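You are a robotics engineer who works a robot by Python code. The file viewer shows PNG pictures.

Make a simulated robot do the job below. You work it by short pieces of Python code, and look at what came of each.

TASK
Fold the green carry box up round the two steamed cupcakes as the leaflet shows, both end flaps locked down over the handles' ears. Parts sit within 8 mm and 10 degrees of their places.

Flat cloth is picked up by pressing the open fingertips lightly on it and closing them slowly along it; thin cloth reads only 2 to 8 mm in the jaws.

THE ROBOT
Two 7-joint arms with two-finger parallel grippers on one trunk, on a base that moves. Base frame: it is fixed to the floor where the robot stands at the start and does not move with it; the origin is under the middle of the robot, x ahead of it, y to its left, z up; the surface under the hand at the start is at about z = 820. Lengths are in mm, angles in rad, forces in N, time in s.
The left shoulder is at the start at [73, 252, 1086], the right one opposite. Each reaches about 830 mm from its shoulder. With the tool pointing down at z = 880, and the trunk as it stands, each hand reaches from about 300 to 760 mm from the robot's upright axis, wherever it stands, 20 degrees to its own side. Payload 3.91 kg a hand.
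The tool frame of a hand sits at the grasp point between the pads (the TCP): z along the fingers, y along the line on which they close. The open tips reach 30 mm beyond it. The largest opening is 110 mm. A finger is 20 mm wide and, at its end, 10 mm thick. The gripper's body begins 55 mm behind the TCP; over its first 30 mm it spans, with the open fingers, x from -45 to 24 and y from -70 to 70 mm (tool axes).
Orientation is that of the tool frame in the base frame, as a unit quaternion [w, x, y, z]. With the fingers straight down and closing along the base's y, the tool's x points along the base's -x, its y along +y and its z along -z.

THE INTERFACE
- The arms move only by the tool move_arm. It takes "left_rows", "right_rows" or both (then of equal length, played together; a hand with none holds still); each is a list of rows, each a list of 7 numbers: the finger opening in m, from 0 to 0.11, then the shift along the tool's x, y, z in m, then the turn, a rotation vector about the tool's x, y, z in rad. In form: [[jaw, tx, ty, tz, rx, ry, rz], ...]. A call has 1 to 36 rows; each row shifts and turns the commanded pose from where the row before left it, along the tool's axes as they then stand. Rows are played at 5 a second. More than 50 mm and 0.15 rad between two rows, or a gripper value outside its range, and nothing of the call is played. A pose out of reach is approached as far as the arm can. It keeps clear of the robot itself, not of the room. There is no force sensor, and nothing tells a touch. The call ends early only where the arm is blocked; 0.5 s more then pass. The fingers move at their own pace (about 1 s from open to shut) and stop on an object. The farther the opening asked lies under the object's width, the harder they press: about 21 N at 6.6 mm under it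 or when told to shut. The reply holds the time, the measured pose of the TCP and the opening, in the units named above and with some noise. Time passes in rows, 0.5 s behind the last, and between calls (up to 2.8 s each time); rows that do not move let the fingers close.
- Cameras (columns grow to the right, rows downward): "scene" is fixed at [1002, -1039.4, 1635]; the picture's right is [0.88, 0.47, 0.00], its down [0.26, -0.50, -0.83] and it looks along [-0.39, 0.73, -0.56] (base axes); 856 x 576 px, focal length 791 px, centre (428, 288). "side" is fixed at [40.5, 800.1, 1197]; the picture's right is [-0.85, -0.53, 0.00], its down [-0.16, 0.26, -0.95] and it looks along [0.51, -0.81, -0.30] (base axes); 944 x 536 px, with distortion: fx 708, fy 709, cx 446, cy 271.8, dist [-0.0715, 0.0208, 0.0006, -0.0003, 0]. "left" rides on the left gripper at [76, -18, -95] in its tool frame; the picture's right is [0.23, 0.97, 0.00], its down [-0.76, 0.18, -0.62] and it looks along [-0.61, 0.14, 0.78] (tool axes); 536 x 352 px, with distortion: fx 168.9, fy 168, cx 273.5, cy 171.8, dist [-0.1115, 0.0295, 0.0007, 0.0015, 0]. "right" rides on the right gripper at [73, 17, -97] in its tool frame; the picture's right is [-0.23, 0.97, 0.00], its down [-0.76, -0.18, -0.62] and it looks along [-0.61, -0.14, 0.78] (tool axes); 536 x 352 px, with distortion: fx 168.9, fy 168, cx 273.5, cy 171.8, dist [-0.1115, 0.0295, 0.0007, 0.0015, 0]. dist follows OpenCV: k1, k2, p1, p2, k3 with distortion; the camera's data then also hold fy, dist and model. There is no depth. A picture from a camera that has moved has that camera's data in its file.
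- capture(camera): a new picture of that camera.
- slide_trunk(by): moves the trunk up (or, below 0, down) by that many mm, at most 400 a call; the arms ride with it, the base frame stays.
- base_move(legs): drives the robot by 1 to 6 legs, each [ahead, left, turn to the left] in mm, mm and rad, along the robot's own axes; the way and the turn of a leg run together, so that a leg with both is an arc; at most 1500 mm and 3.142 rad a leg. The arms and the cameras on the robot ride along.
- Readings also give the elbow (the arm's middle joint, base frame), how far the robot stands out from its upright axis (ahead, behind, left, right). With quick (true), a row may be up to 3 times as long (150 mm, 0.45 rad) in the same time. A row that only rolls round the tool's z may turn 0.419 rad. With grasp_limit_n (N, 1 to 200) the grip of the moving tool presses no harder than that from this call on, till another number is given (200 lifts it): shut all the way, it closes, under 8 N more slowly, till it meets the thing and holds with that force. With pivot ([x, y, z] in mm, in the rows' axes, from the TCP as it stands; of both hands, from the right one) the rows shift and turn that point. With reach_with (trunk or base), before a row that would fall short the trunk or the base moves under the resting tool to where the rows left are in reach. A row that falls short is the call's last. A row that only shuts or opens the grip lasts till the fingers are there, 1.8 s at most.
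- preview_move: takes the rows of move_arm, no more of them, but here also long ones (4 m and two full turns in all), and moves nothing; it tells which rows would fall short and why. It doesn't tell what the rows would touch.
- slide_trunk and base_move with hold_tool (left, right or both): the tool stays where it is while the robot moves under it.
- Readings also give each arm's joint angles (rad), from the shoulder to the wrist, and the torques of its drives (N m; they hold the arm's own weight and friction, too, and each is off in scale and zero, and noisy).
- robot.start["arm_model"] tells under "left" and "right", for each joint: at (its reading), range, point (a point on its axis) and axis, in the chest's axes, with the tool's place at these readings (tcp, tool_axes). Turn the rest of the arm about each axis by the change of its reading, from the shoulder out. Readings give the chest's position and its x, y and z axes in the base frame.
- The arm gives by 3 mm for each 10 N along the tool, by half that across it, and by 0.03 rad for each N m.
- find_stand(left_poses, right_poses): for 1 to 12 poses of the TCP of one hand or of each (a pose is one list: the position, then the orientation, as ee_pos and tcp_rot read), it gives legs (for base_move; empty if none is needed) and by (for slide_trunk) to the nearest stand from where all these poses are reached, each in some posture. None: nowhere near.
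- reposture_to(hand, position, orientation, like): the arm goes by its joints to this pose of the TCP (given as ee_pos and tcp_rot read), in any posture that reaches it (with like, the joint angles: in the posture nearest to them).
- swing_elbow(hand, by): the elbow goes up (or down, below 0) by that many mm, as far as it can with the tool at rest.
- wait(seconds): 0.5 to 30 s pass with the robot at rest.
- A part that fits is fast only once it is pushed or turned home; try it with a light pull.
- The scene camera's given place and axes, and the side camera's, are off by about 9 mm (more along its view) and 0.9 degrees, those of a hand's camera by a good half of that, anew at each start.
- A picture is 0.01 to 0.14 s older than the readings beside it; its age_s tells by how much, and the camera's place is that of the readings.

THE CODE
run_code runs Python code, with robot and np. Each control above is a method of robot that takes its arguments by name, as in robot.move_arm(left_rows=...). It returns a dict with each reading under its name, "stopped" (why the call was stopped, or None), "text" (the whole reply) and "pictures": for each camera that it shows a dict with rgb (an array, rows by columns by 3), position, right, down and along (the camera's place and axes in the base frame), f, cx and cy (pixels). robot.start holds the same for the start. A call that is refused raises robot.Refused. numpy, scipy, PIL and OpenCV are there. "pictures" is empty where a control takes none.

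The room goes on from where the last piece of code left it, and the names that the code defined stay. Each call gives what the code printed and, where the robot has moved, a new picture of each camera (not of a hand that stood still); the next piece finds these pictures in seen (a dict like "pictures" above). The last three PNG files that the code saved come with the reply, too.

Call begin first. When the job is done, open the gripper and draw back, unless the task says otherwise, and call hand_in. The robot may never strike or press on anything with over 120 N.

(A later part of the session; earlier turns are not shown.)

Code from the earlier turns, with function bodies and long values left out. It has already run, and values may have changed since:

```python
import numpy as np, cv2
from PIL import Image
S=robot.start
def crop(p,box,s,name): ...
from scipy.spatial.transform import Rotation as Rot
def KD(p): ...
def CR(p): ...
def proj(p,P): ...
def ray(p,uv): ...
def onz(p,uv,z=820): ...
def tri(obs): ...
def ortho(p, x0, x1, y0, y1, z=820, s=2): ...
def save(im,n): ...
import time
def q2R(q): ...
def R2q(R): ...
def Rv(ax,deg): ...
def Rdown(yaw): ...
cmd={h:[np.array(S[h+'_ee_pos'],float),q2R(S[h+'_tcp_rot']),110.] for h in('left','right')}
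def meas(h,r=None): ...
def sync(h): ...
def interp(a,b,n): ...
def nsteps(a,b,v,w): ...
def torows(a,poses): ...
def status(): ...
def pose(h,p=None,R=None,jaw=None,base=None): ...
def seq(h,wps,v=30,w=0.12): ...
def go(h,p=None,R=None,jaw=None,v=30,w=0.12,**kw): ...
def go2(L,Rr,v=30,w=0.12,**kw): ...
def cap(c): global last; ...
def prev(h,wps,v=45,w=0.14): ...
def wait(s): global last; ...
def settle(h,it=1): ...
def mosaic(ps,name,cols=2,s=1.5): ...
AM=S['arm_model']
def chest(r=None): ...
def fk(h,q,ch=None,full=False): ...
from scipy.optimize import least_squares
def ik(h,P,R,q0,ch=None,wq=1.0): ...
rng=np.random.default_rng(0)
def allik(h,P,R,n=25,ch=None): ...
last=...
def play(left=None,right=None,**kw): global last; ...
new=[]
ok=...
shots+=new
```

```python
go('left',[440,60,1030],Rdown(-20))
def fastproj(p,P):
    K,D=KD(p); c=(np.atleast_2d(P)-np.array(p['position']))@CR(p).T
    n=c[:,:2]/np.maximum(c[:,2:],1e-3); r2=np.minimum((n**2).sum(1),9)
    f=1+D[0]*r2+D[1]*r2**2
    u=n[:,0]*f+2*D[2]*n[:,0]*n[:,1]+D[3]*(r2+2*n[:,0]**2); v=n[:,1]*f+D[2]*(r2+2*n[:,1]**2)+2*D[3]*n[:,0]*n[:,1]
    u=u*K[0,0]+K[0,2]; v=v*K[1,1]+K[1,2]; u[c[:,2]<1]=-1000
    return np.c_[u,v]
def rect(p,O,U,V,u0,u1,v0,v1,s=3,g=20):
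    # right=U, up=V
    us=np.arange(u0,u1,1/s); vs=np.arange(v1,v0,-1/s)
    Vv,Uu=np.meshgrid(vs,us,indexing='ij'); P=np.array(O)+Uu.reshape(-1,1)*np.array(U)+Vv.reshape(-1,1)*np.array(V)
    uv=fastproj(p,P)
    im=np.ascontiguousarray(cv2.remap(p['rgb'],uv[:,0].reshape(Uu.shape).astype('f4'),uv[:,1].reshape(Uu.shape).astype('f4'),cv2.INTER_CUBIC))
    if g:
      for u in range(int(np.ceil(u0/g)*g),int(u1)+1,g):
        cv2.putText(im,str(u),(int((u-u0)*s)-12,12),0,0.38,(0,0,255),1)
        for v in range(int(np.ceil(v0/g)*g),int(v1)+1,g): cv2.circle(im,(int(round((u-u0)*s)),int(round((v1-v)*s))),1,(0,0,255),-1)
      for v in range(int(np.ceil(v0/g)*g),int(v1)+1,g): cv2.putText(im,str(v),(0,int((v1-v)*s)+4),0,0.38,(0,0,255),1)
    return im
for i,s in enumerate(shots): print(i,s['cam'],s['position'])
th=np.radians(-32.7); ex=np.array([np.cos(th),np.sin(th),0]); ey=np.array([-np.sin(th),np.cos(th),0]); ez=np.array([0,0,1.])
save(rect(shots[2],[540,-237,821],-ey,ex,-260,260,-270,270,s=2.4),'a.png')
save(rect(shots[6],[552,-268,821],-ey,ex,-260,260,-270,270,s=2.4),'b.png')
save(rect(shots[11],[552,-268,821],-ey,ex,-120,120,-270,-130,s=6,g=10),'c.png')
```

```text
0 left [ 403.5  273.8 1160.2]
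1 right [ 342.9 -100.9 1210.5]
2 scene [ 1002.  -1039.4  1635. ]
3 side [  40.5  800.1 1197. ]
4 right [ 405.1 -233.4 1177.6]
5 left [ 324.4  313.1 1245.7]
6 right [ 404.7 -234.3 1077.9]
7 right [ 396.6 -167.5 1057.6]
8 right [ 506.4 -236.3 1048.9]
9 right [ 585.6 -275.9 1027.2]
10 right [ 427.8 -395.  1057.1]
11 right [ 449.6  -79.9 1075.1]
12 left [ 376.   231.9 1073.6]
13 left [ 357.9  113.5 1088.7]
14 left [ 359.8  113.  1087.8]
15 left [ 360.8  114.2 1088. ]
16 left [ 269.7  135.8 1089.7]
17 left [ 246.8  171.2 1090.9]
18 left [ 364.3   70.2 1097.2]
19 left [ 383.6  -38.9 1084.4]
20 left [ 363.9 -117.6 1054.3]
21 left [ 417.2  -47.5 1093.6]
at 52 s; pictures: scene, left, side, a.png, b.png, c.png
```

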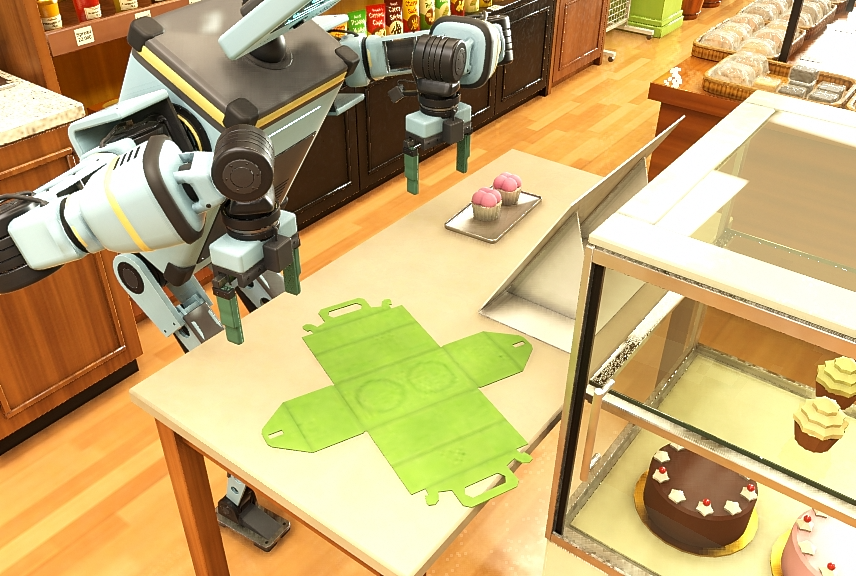

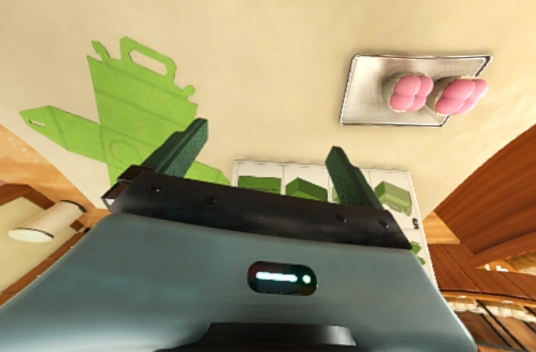

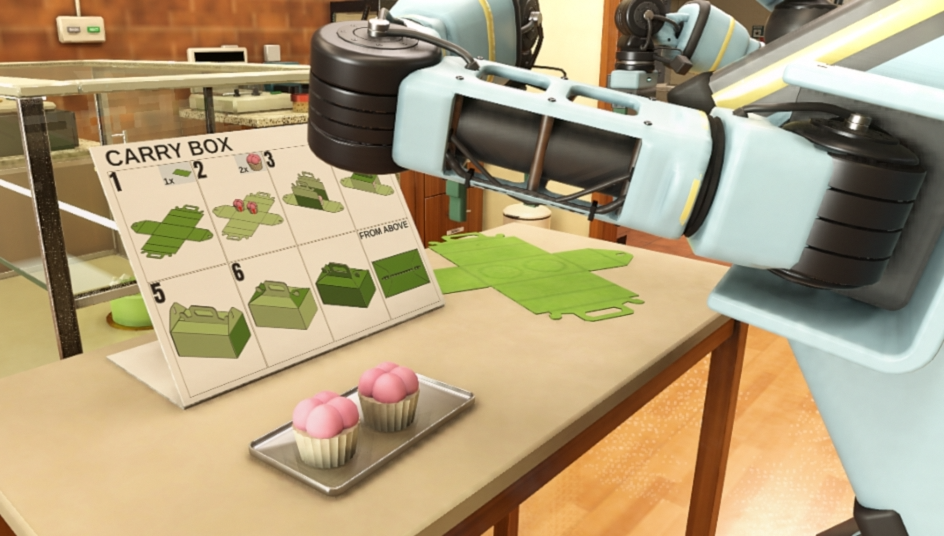

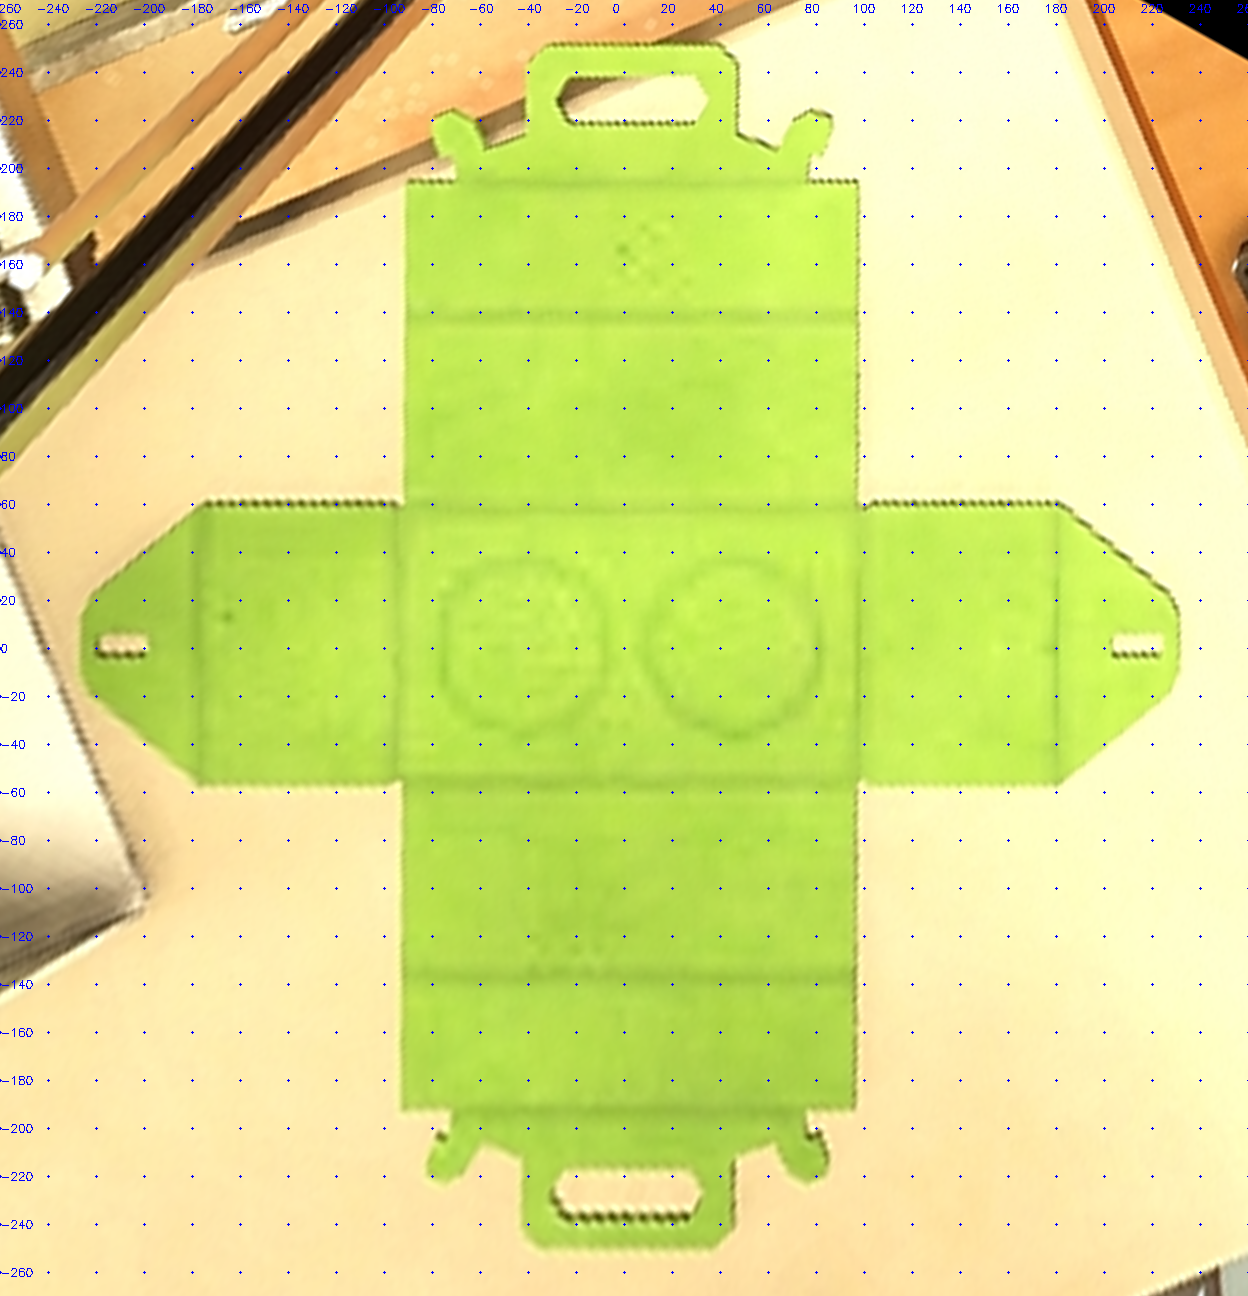

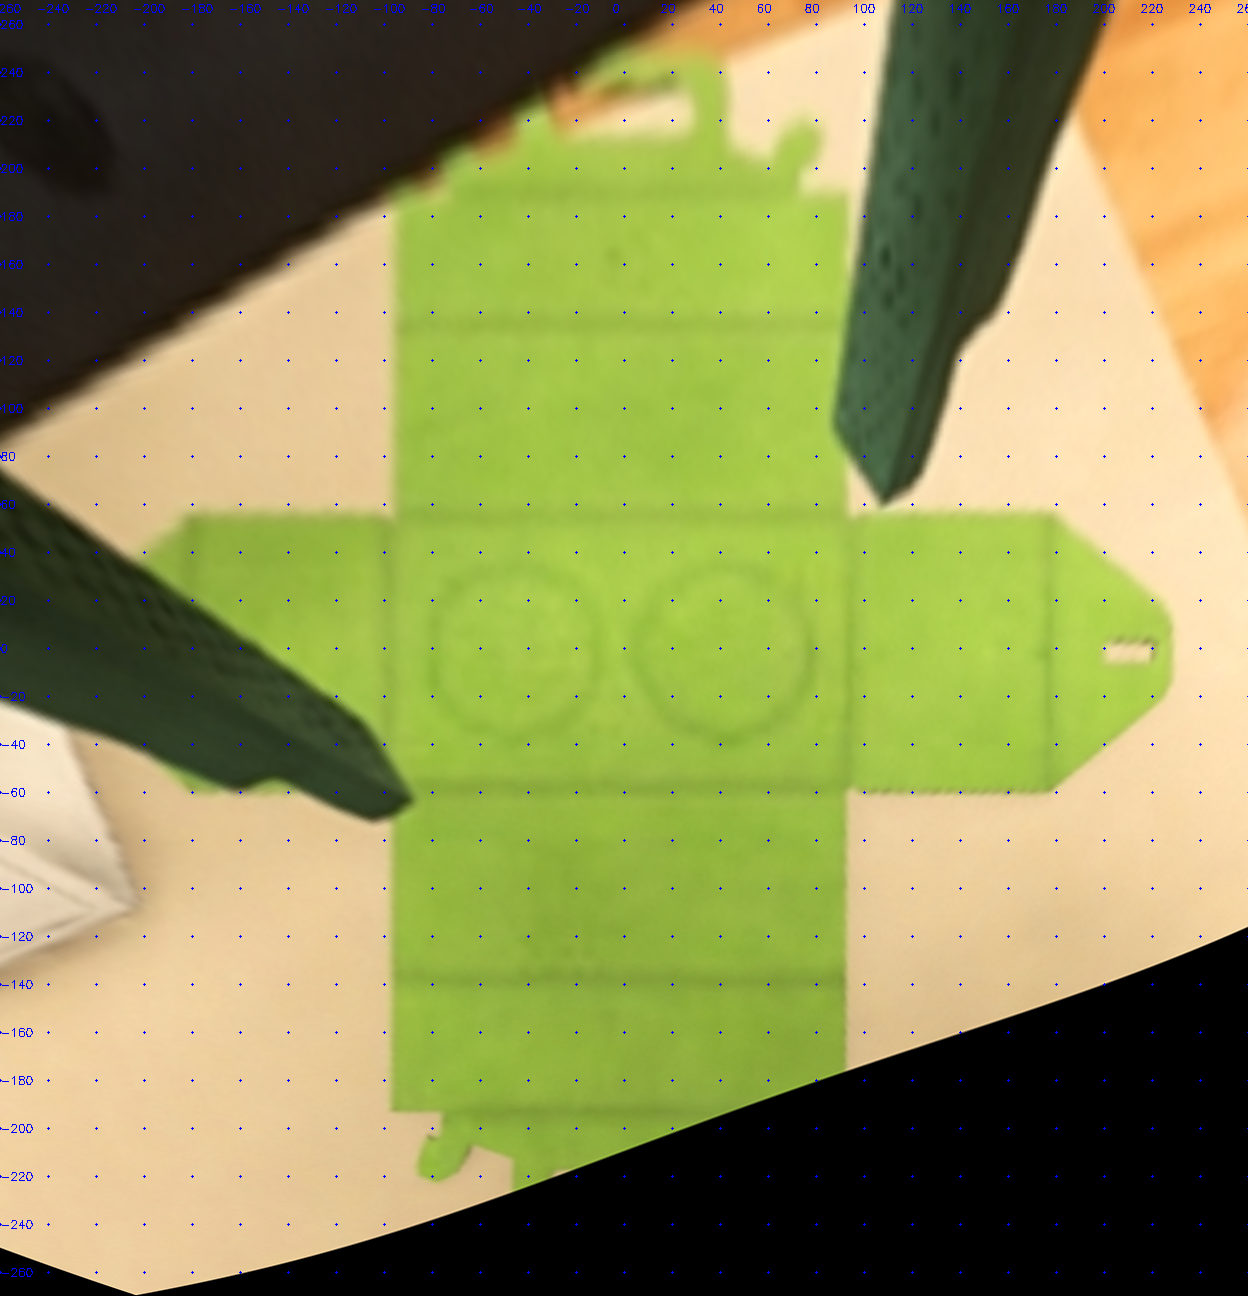

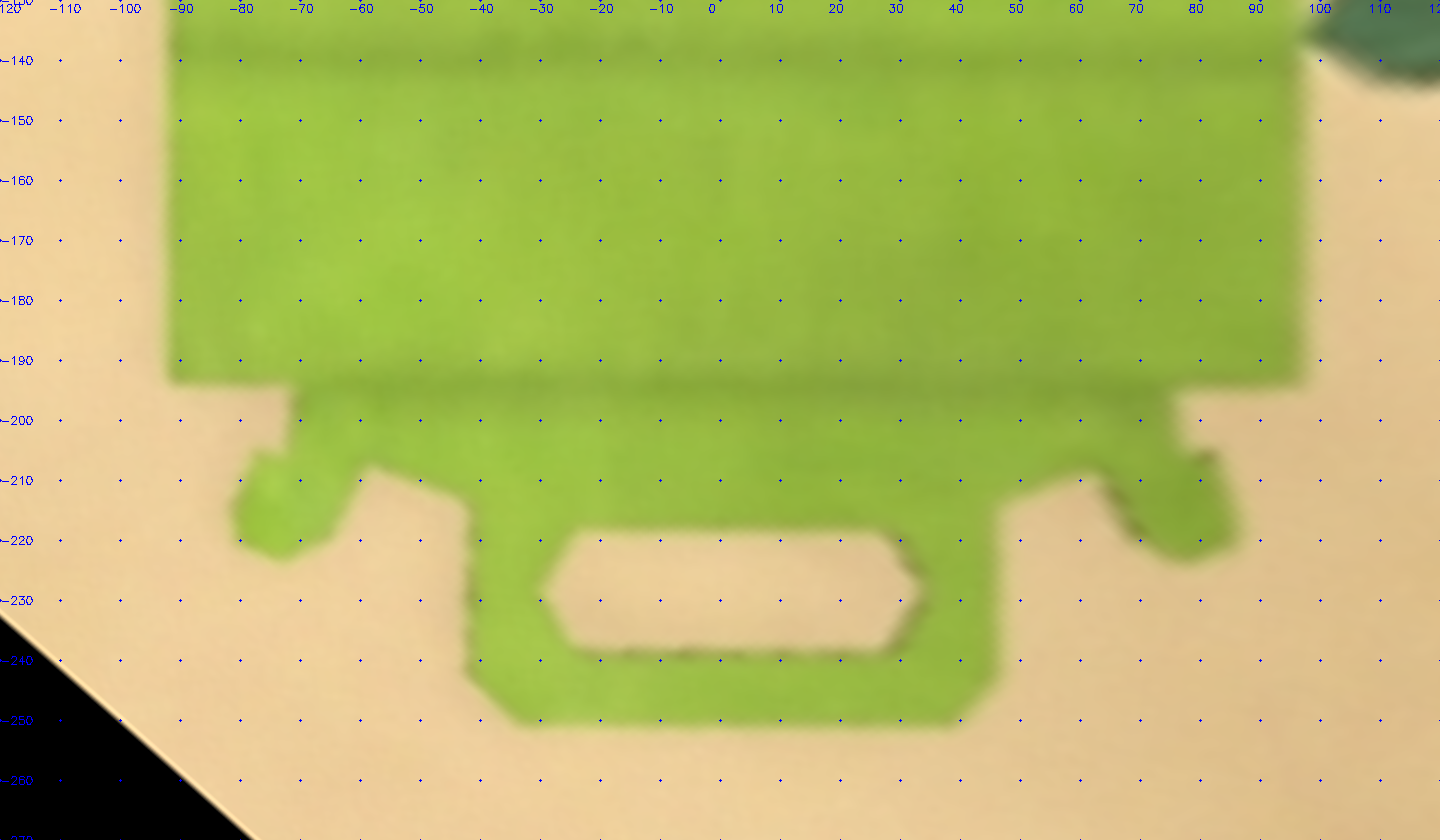

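```python
from scipy.ndimage import map_coordinates
CAL={c:np.zeros(6) for c in('left','right','scene','side')}
def corr(p,cal=None,extra=None):
    c=(cal or CAL)[p['cam']]
    if extra is not None: c=c+extra
    R=CR(p); u,_,vt=np.linalg.svd(R); R=u@vt
    q=dict(p); q['position']=np.array(p['position'])+c[:3]@R
    R2=Rot.from_rotvec(np.radians(c[3:])).as_matrix()@R
    q['right'],q['down'],q['along']=R2; return q
D0=dict(a=94.7,xr=192.5,xt=249.5,hw=44.5,h0=216.5,h1=237,be=58,ye=179,yt=229,tw=17.5,s0=201,s1=222,sw=4.5)
def edges(d):
    E=[]
    q=[((62,d['a']),(d['xr']-3,d['a'])),((d['xr'],d['a']-2),(d['xr'],77)),((d['xt'],33),(d['xt'],0)),((215,d['hw']),(238,d['hw'])),
       ((d['h0'],0),(d['h0'],23)),((d['h1'],23),(d['h1'],0)),((d['be'],d['ye']-3),(d['be'],102)),
       ((d['tw']+2*1,d['yt']-5.5),(d['be']-2,d['ye']+2)),((0,d['yt']),(9,d['yt']))]
    # outward normals
    N=[(0,1),(1,0),(1,0),(0,1),(1,0),(-1,0),(1,0),(0.75,0.66),(0,1)]
    for (A,B),n in zip(q,N):
        for sx in(1,-1):
            for sy in(1,-1):
                s=np.array([sx,sy]); E.append((np.array(A)*s,np.array(B)*s,np.array(n)*s))
    return E
NS=[14,3,4,3,3,3,8,6,2]
def samples(d):
    P=[];N=[]
    for i,(A,B,n) in enumerate(edges(d)):
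        k=NS[i//4]
        for t in (np.arange(k)+.5)/k: P.append(A+(B-A)*t); N.append(n)
    return np.array(P),np.array(N)
def toW(B,P2,z=0):
    c,s=np.cos(np.radians(B[3])),np.sin(np.radians(B[3])); P2=np.atleast_2d(P2)
    zz=P2[:,2] if P2.shape[1]==3 else np.full(len(P2),z)
    return np.c_[B[0]+c*P2[:,0]-s*P2[:,1],B[1]+s*P2[:,0]+c*P2[:,1],B[2]+zz]
def isgreen(c): return (c[...,1]-c[...,2]>65)&(c[...,1]>c[...,0]+8)&(c[...,1]>125)
def findedges(p,W,W2,W3,rng_=4):
    u=fastproj(p,W); t=fastproj(p,W3)-u; t/=np.linalg.norm(t,axis=1)[:,None]+1e-9
    n=np.c_[t[:,1],-t[:,0]]; n*=np.sign(((fastproj(p,W2)-u)*n).sum(1))[:,None]
    im=p['rgb'].astype(float); H,Wd=im.shape[:2]; out=[]
    ss=np.arange(-rng_-2.5,rng_+2.51,0.25)
    for i in range(len(u)):
        if not(8<u[i,0]<Wd-8 and 8<u[i,1]<H-8): continue
        pts=u[i]+ss[:,None]*n[i]
        c=np.stack([map_coordinates(im[...,k],[pts[:,1],pts[:,0]],order=1) for k in range(3)],1)
        g=c[:,1]-c[:,0]
        dg=g[4:]-g[:-4]; j=np.argmin(dg[8:-8])+10
        ci,co=c[max(j-10,0)],c[min(j+10,len(c)-1)]
        if not isgreen(ci) or co[0]<co[1]-3 or co[0]<170: continue
        m=((ci[1]-ci[0])+(co[1]-co[0]))/2
        k=[k for k in range(j-8,j+8) if g[k]>=m>g[k+1]]
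        if not k: continue
        k=k[0]; s=ss[k]+0.25*(g[k]-m)/(g[k]-g[k+1])
        out.append((i,*(u[i]+s*n[i]),*n[i]))
    return np.array(out).reshape(-1,5)
B0=np.array([551,-268,821,-32.7])
# first guess for the fixed cameras from their plane offsets
def prefit(i,Bapp):
    p=shots[i]; P2=np.array([[192,95],[192,-95],[-192,95],[-192,-95],[0,229],[0,-229]])
    uv=fastproj(p,toW(Bapp,P2))
    def f(x): return np.r_[(fastproj(corr(p,{p['cam']:x}),toW(B0,P2))-uv).ravel(),x[:3]/9,x[3:]/0.9]
    CAL[p['cam']]=least_squares(f,np.zeros(6)).x
prefit(2,[539,-240,821,-32.7])
ps=shots[3]; P2=np.array([[-192.5,95],[-192.5,-95],[192.5,95],[58,-179],[-58,-179]])
uv=fastproj(ps,np.array([[452,-102,820],[350,-268,820],[790,-320,820],[520,-490,820],[420,-417,820.]]))
CAL['side']=least_squares(lambda x:np.r_[(fastproj(corr(ps,{'side':x}),toW(B0,P2))-uv).ravel(),x[:3]/9,x[3:]/0.9],np.zeros(6)).x
keys=list(D0); Dm=dict(D0); B=B0.copy(); cams=list(CAL)
use=[i for i in range(len(shots))]
for it,rg in enumerate([7,5,3,2,2]):
    P,N=samples(Dm); T=np.c_[-N[:,1],N[:,0]]
    obs={i:findedges(corr(shots[i]),toW(B,P),toW(B,P+N),toW(B,P+T),rg) for i in use}
    def unpack(x):
        return x[:4],{c:x[4+6*k:10+6*k] for k,c in enumerate(cams)},dict(zip(keys,x[28:28+len(keys)]))
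    def f(x,per=False):
        B_,C_,D_=unpack(x); W=toW(B_,samples(D_)[0]); r=[]
        for i in use:
            o=obs[i]
            if len(o)==0: r.append(np.zeros(0)); continue
            uv=fastproj(corr(shots[i],C_),W[o[:,0].astype(int)]); r.append(((uv-o[:,1:3])*o[:,3:5]).sum(1))
        if per: return r
        pr=[np.r_[C_[c][:3]/(5 if c in('left','right') else 9),C_[c][3:]/(0.5 if c in('left','right') else .9)] for c in cams]
        return np.concatenate([np.concatenate(r)/0.7]+pr+[(x[28:]-np.array([D0[k] for k in keys]))/3])
    x=np.r_[B,np.concatenate([CAL[c] for c in cams]),[Dm[k] for k in keys]]
    s=least_squares(f,x,loss='soft_l1',max_nfev=15); B,CAL,Dm=unpack(s.x)
print(B,{c:np.round(v,2).tolist() for c,v in CAL.items()},{k:round(v,1) for k,v in Dm.items()})
print([(i,len(r),round(float(np.sqrt(np.mean(r**2))),2) if len(r) else 0) for i,r in zip(use,f(s.x,True))])
```

```text
[ 548.2 -261.   836.3  -32.3] {'left': [2.91, 22.24, -15.9, -0.29, 0.35, 0.01], 'right': [0.29, 4.24, -13.99, 0.21, -0.61, 0.3], 'scene': [-7.15, -11.86, -21.46, 0.58, -0.12, 0.57], 'side': [3.9, -14.57, 9.38, 0.56, -0.1, 0.28]} {'a': np.float64(94.4), 'xr': np.float64(190.2), 'xt': np.float64(246.7), 'hw': np.float64(44.0), 'h0': np.float64(214.2), 'h1': np.float64(233.9), 'be': np.float64(57.8), 'ye': np.float64(178.6), 'yt': np.float64(228.4), 'tw': np.float64(19.0), 's0': np.float64(201.0), 's1': np.float64(222.0), 'sw': np.float64(4.5)}
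[(0, 46, 0.61), (1, 150, 0.21), (2, 180, 0.17), (3, 134, 0.18), (4, 140, 0.36), (5, 65, 0.77), (6, 103, 0.44), (7, 109, 0.31), (8, 114, 0.58), (9, 83, 0.23), (10, 127, 0.53), (11, 121, 0.67), (12, 43, 0.33), (13, 82, 0.61), (14, 82, 0.42), (15, 80, 0.56), (16, 58, 0.38), (17, 54, 0.41), (18, 92, 0.41), (19, 74, 0.53), (20, 94, 0.27), (21, 83, 0.32)]
at 52 s; pictures: none, as the robot has not moved
```

```python
def fingers(P,R,jaw):
    L=[]
    for sy in(1,-1):
        c=[(x,sy*(jaw/2+t),30) for x,t in((10,0),(10,10),(-10,10),(-10,0))]
        for k in range(4):
            L.append((c[k],c[(k+1)%4])); L.append((c[k],(c[k][0],c[k][1],-20)))
    return [(P+R@np.array(a),P+R@np.array(b)) for a,b in L]
def overlay(p,lines,box=None,s=3,col=(255,0,0),im=None):
    H,W=p['rgb'].shape[:2]; box=box or (0,0,W,H)
    if im is None: im=np.array(Image.fromarray(p['rgb']).crop(box).resize((int((box[2]-box[0])*s),int((box[3]-box[1])*s)),Image.BICUBIC))
    for a,b in lines:
        pts=np.array(a)+np.linspace(0,1,8)[:,None]*(np.array(b)-np.array(a))
        uv=fastproj(p,pts)
        if uv[:,0].min()<-900 or np.abs(uv).max()>3000: continue
        uv=(uv+0.5-np.array(box[:2]))*s-0.5
        cv2.polylines(im,[np.round(uv*8).astype(np.int32)],False,col,1,cv2.LINE_AA,3)
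    return im
ims=[]
for i in(7,19):
    p=shots[i];h=p['cam']
    im=overlay(p,fingers(*p['hands'][h],110),(150,100,400,230),6)
    im=overlay(corr(p),fingers(*p['hands'][h],110),(150,100,400,230),6,(0,0,255),im); ims.append(im)
save(np.vstack(ims),'a.png')
```

```text
at 52 s; pictures: a.png
```

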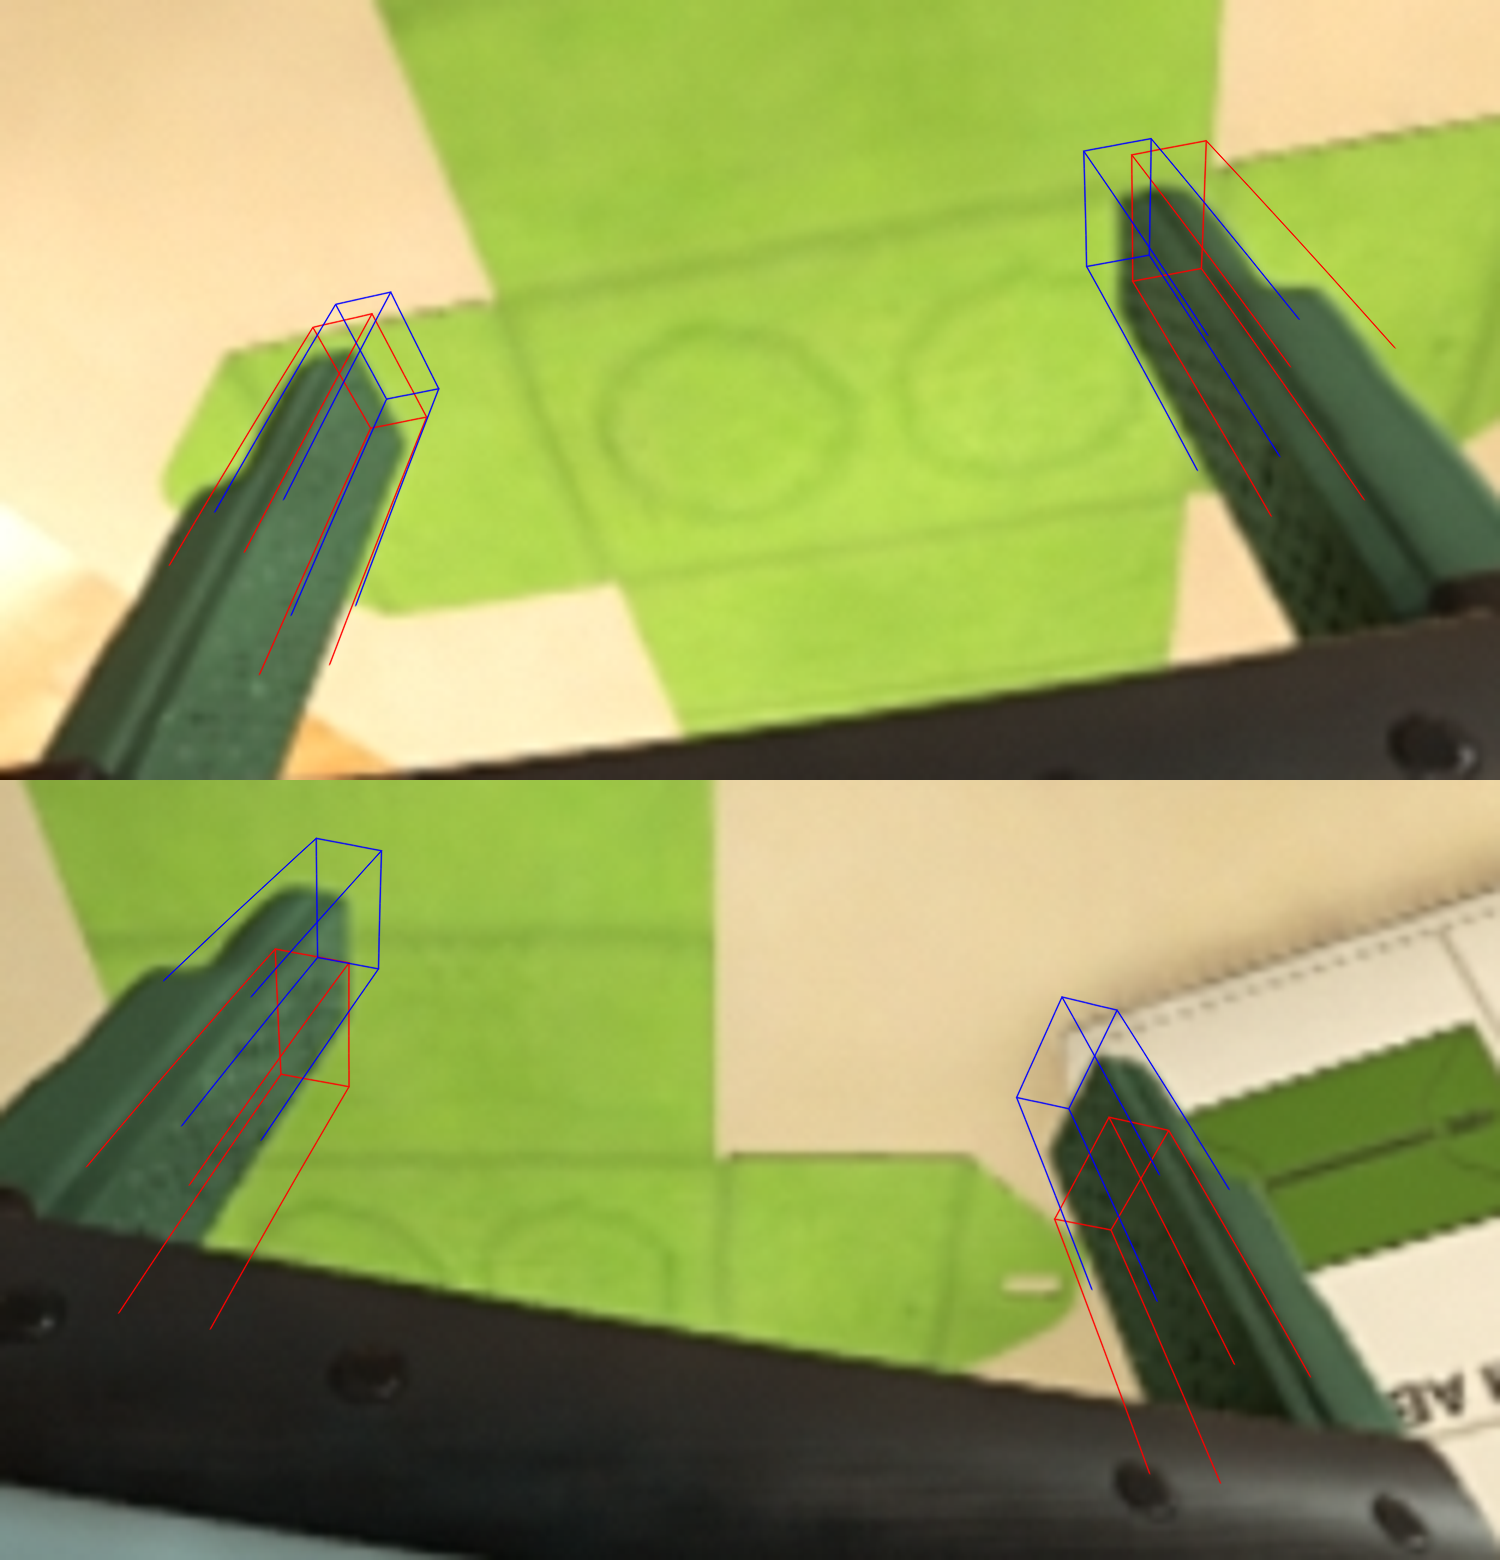

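```python
def c2p(uv,box,s): return (np.array(uv,float)+0.5)/s-0.5+np.array(box[:2])
tipT=np.array([[10,-55,30],[-10,-55,30],[10,55,30],[-10,55,30.]])
tipobs={7:c2p([(361,346),(408,440),(1117,190),(1122,312)],(150,100),6),19:c2p([(348,112),(349,232),(1098,271),(1049,375)],(150,100),6)}
hs=[i for i in use if shots[i]['cam'] in('left','right')]
E=np.zeros((len(shots),6))
def fitall():
    global B,CAL,Dm,E
    P,N=samples(Dm); T=np.c_[-N[:,1],N[:,0]]
    obs={i:findedges(corr(shots[i],None,E[i]),toW(B,P),toW(B,P+N),toW(B,P+T),2) for i in use}
    nk=len(keys)
    def unpack(x):
        e=np.zeros((len(shots),6)); e[hs]=x[28+nk:].reshape(-1,6)
        return x[:4],{c:x[4+6*k:10+6*k] for k,c in enumerate(cams)},dict(zip(keys,x[28:28+nk])),e
    def f(x,per=False):
        B_,C_,D_,e=unpack(x); W=toW(B_,samples(D_)[0]); r=[]
        for i in use:
            o=obs[i]
            uv=fastproj(corr(shots[i],C_,e[i]),W[o[:,0].astype(int)]); r.append(((uv-o[:,1:3])*o[:,3:5]).sum(1))
        rt=[]
        for i,uv in tipobs.items():
            p=shots[i];Ph,Rh=p['hands'][p['cam']]; rt.append((fastproj(corr(p,C_),Ph+tipT@Rh.T)-uv).ravel())
        if per: return r,rt
        pr=[np.r_[C_[c][:3]/(5 if c in('left','right') else 9),C_[c][3:]/(0.5 if c in('left','right') else .9)] for c in cams]
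        return np.concatenate([np.concatenate(r)/1.0]+[a/0.4 for a in rt]+pr+[(x[28:28+nk]-np.array([D0[k] for k in keys]))/3,(e[hs]/np.array([.6,.6,.6,.12,.12,.12])).ravel()])
    x=np.r_[B,np.concatenate([CAL[c] for c in cams]),[Dm[k] for k in keys],E[hs].ravel()]
    s=least_squares(f,x,max_nfev=10); B,CAL,Dm,E=unpack(s.x)
    r,rt=f(s.x,True)
    print(B,{c:np.round(v,2).tolist() for c,v in CAL.items()},{k:round(float(v),1) for k,v in Dm.items()})
    print([(i,len(r),round(float(np.sqrt(np.mean(r**2))),2)) for i,r in zip(use,r)],rt)
t0=time.time();fitall();fitall();print(time.time()-t0)
print(np.round(E,2).tolist())
```

```text
[ 548.8 -261.7  819.4  -32.5] {'left': [1.93, 10.76, -1.97, -0.08, 0.37, 0.0], 'right': [0.85, -5.0, -0.15, 0.13, -0.42, 0.17], 'scene': [-7.62, 3.38, -11.59, 0.55, -0.17, 0.42], 'side': [1.64, 0.55, 13.89, 0.58, -0.19, 0.19]} {'a': 94.2, 'xr': 190.2, 'xt': 246.7, 'hw': 43.9, 'h0': 214.3, 'h1': 234.0, 'be': 57.8, 'ye': 178.4, 'yt': 228.2, 'tw': 19.1, 's0': 201.0, 's1': 222.0, 'sw': 4.5}
[(0, 46, 0.22), (1, 150, 0.16), (2, 180, 0.17), (3, 134, 0.2), (4, 140, 0.19), (5, 65, 0.22), (6, 103, 0.2), (7, 109, 0.18), (8, 114, 0.22), (9, 83, 0.16), (10, 127, 0.24), (11, 121, 0.18), (12, 43, 0.18), (13, 82, 0.16), (14, 82, 0.18), (15, 80, 0.18), (16, 58, 0.15), (17, 54, 0.2), (18, 92, 0.15), (19, 74, 0.15), (20, 94, 0.18), (21, 83, 0.18)] [array([-0.5, -0.5,  0.9,  0.7,  0.2,  0.1, -0.6,  0.3]), array([ 0.3, -0.1,  0.1,  1. , -0.1, -0.5, -0.6, -0.2])]
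[ 548.8 -261.7  819.4  -32.5] {'left': [1.93, 10.77, -1.97, -0.08, 0.37, 0.0], 'right': [0.86, -5.01, -0.14, 0.13, -0.42, 0.17], 'scene': [-7.6, 3.43, -11.56, 0.55, -0.17, 0.42], 'side': [1.65, 0.56, 13.9, 0.58, -0.19, 0.19]} {'a': 94.2, 'xr': 190.2, 'xt': 246.7, 'hw': 43.9, 'h0': 214.3, 'h1': 234.0, 'be': 57.8, 'ye': 178.4, 'yt': 228.2, 'tw': 19.1, 's0': 201.0, 's1': 222.0, 'sw': 4.5}
[(0, 47, 0.23), (1, 151, 0.17), (2, 180, 0.17), (3, 134, 0.2), (4, 140, 0.2), (5, 64, 0.19), (6, 103, 0.2), (7, 109, 0.18), (8, 113, 0.22), (9, 83, 0.16), (10, 127, 0.23), (11, 120, 0.17), (12, 44, 0.18), (13, 82, 0.15), (14, 83, 0.18), (15, 79, 0.18), (16, 58, 0.16), (17, 55, 0.21), (18, 92, 0.15), (19, 74, 0.15), (20, 92, 0.18), (21, 83, 0.18)] [array([-0.5, -0.5,  0.9,  0.7,  0.2,  0.1, -0.5,  0.3]), array([ 0.3, -0.1,  0.1,  1. , -0.1, -0.5, -0.6, -0.2])]
12.271576404571533
[[-0.23, 0.06, -0.3, -0.06, 0.07, 0.08], [0.12, 0.09, -0.09, 0.02, -0.06, 0.01], [0.0, 0.0, 0.0, 0.0, 0.0, 0.0], [0.0, 0.0, 0.0, 0.0, 0.0, 0.0], [0.05, 0.3, -0.39, 0.03, -0.03, -0.04], [0.08, -0.1, 0.02, -0.05, -0.07, -0.02], [-0.03, 0.1, 0.53, 0.03, 0.01, -0.04], [0.22, -0.33, 0.44, 0.0, -0.0, 0.06], [0.43, -0.59, 0.98, -0.0, -0.01, -0.03], [-0.21, -0.22, 0.0, -0.01, 0.02, 0.01], [-0.52, -0.55, -1.0, -0.16, 0.02, 0.05], [0.02, -0.41, -1.01, -0.08, 0.02, -0.01], [-0.04, -0.11, -0.09, -0.02, 0.05, -0.04], [0.12, -0.04, 0.17, 0.06, -0.06, -0.01], [-0.04, -0.15, -0.27, -0.02, 0.04, 0.02], [-0.34, 0.19, 0.01, 0.07, 0.02, 0.06], [-0.09, -0.11, -0.11, -0.05, -0.02, 0.0], [-0.26, -0.29, -0.57, -0.12, 0.15, -0.03], [0.19, -0.16, 0.06, 0.01, -0.01, -0.08], [0.45, 0.53, 0.11, 0.12, -0.11, -0.01], [0.18, 0.3, -0.26, 0.04, -0.01, -0.04], [0.72, -0.18, 0.3, -0.02, -0.11, -0.06]]
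at 52 s; pictures: none, as the robot has not moved
```

```python
SC=[corr(s,None,E[i]) for i,s in enumerate(shots)]
def axes(B):
    th=np.radians(B[3]); return np.array([np.cos(th),np.sin(th),0]),np.array([-np.sin(th),np.cos(th),0])
ex,ey=axes(B)
a=rect(SC[2],B[:3],-ey,ex,-110,110,130,260,s=6,g=10)
b=rect(SC[19],B[:3],-ey,-ex,-110,110,130,260,s=6,g=10)
save(np.vstack([a,b]),'a.png')
a=rect(SC[8],B[:3],-ey,ex,-240,240,-70,70,s=3.3,g=10)
b=rect(SC[10],B[:3],-ey,ex,-240,240,-70,70,s=3.3,g=10)
c=rect(SC[2],B[:3],-ey,ex,-240,240,-70,70,s=3.3,g=10)
save(np.vstack([a,b,c]),'b.png')
ims=[overlay(SC[3],[],(240,340,480,500),4),overlay(SC[12],[],(215,20,395,160),5.33),overlay(SC[13],[],(310,40,490,160),5.33)]
save(np.vstack([i[:,:959] for i in ims]),'c.png'); print([i.shape for i in ims])
```

```text
[(640, 960, 3), (746, 959, 3), (639, 959, 3)]
at 52 s; pictures: a.png, b.png
```

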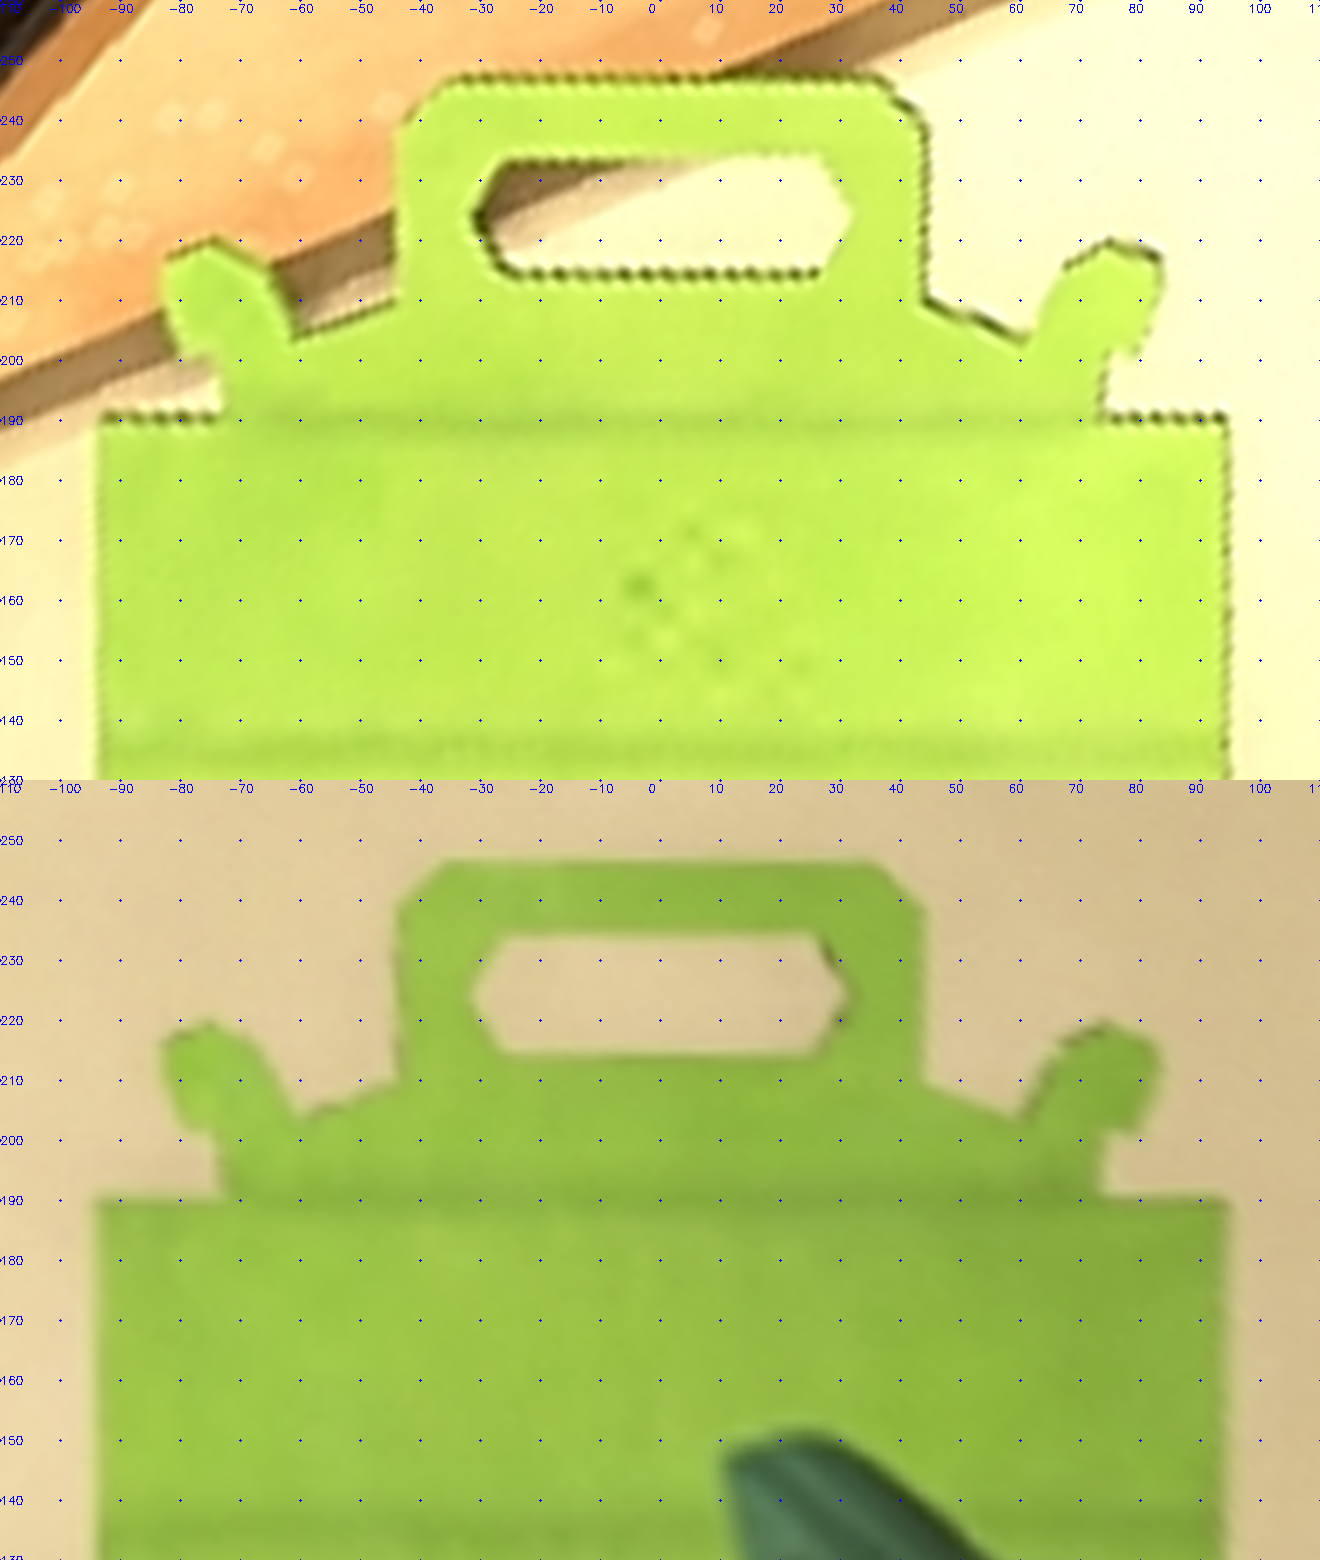

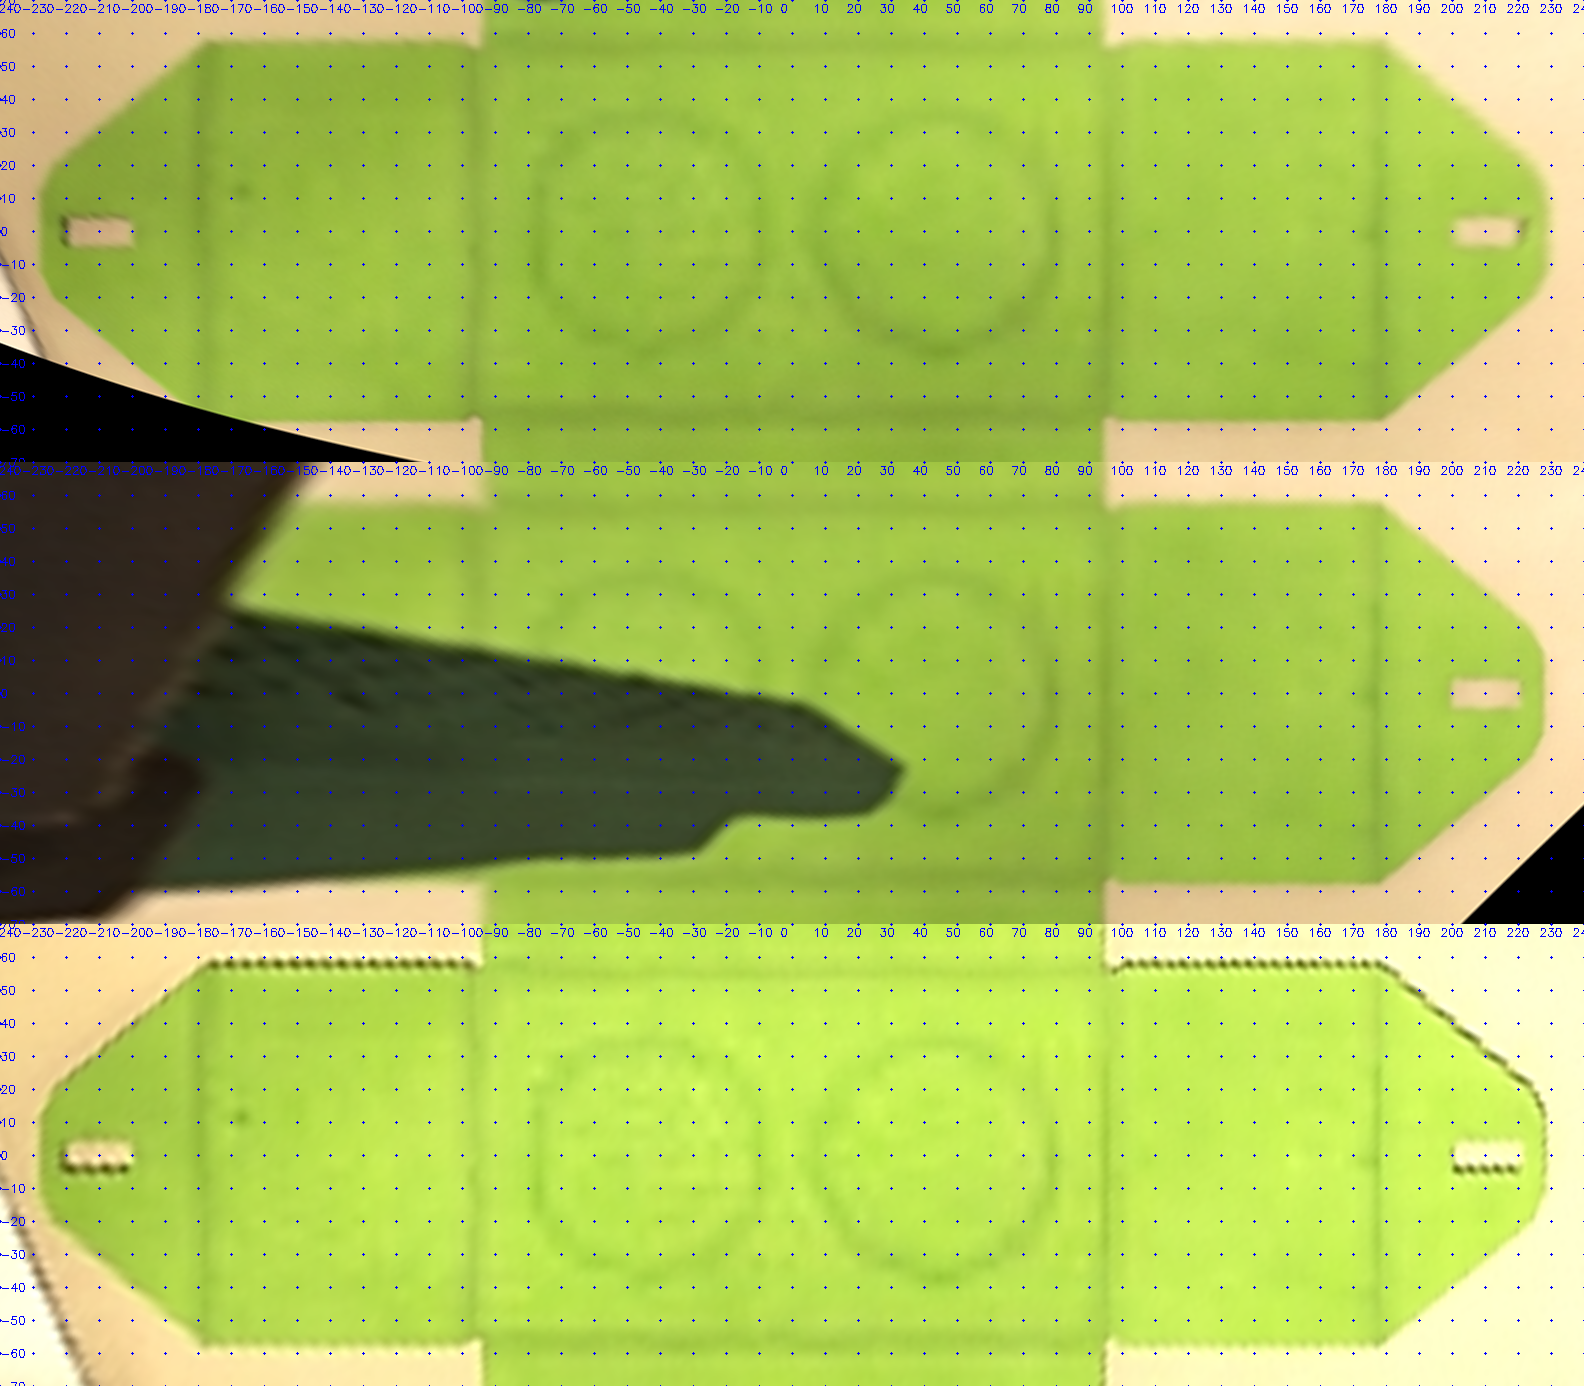

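```python
ims=[overlay(SC[3],[],(240,340,480,500),4),overlay(SC[12],[],(215,20,395,160),5.334),overlay(SC[2],[],(430,160,550,250),8)]
save(np.vstack([i[:,:959] for i in ims]),'c.png')
save(ortho(SC[2],150,950,-620,620,z=818,s=1.2),'a.png')
sc=SC[2]
print('foot',onz(sc,[[268,551],[291,525],[218,520]],0))
print('table',onz(sc,[[130,390],[415,572],[515,149],[598,177]],818))
print('leaflet',tri([(sc,(479,313)),(SC[3],(444,306))]),tri([(sc,(684,117)),(SC[3],(90,148))]),tri([(sc,(577,203)),(SC[3],(372,117))]),onz(SC[3],[[184,407],[107,357]],818))
print('case corner',tri([(sc,(590,238)),(SC[3],(395,68))]))
```

```text
foot [[  94.7 -154.    -0. ]
 [  98.   -63.9    0. ]
 [ -74.3 -139.     0. ]]
table [[ 183.9 -468.7  818. ]
 [ 719.8 -543.5  818. ]
 [ 364.3  609.5  818. ]
 [ 587.9  563.2  818. ]]
leaflet (array([568. , -37.6, 818.6]), [0.7804068025499624, 0.7804068025501321]) (array([ 782.3,  348. , 1081.7]), [0.6766005640913992, 0.6766005640912106]) (array([ 718.8,  -64.5, 1084.8]), [5.41971263257575, 5.419712632575561]) [[640.6 369.8 818. ]
 [826.2 340.7 818. ]]
case corner (array([ 795.4, -240.1, 1145.9]), [1.6281082078719047, 1.628108207871968])
at 52 s; pictures: a.png
```

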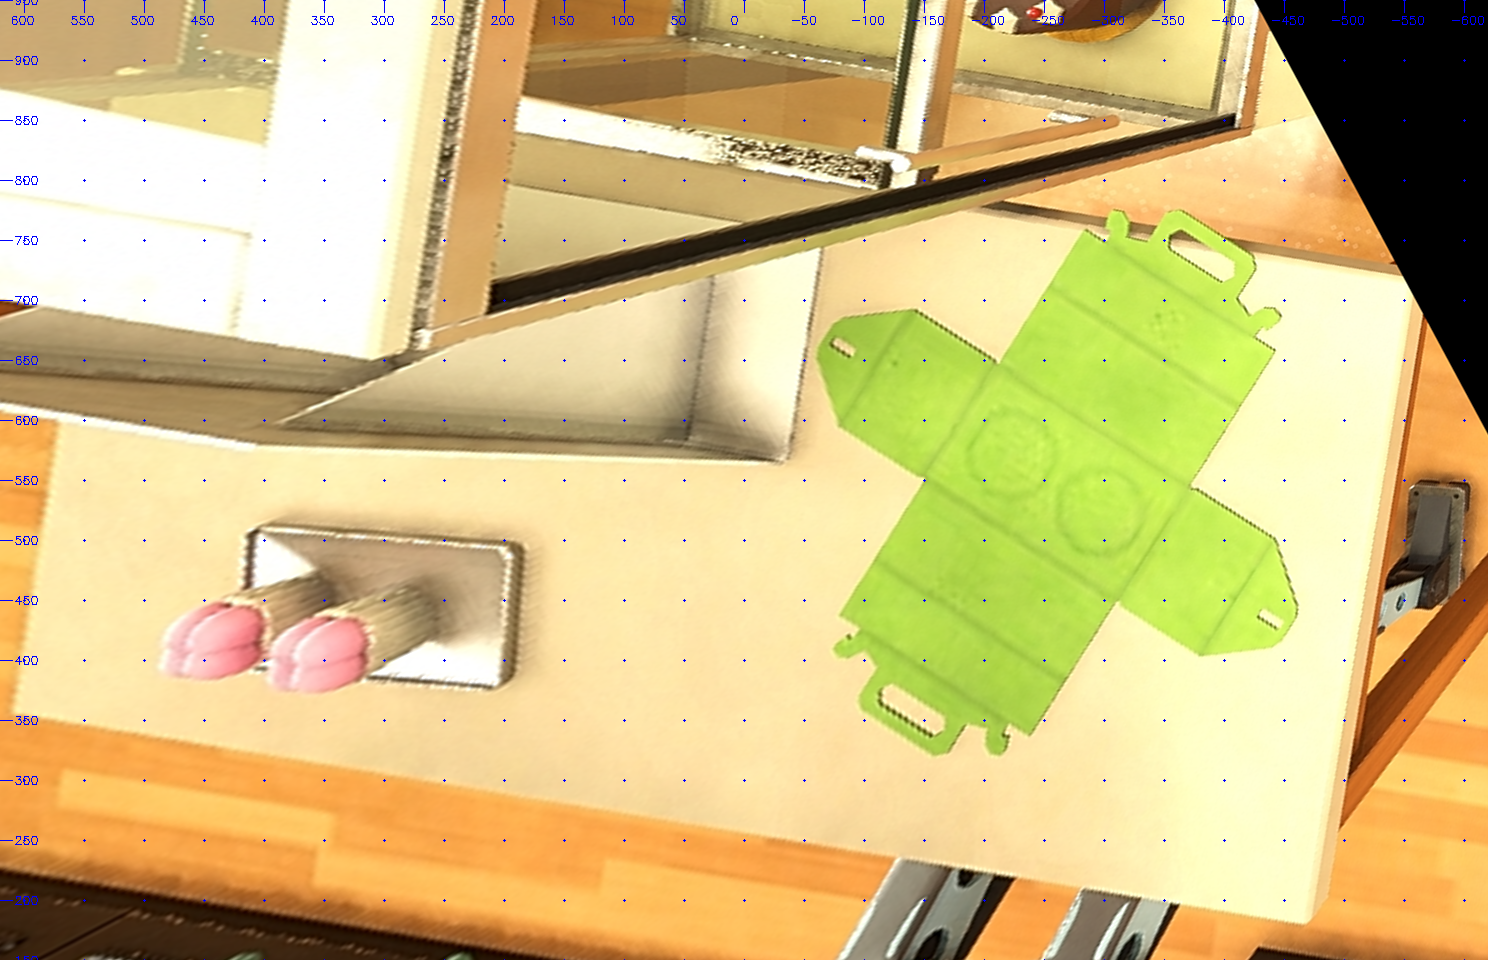

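```python
save(overlay(SC[3],[],(240,340,480,500),5),'a.png')
save(np.hstack([overlay(SC[12],[],(240,50,390,160),6),overlay(SC[2],[],(450,160,550,233),9.05)[:660]]),'b.png')
def rz(i,z): return rect(SC[i],[450,300,z],[0,-1,0],[1,0,0],-100,100,-60,60,s=4,g=10)
save(np.vstack([np.hstack([rz(12,885),rz(13,885)]),np.hstack([rz(0,885),rz(17,885)])]),'c.png')
```

```text
at 52 s; pictures: a.png, b.png, c.png
```

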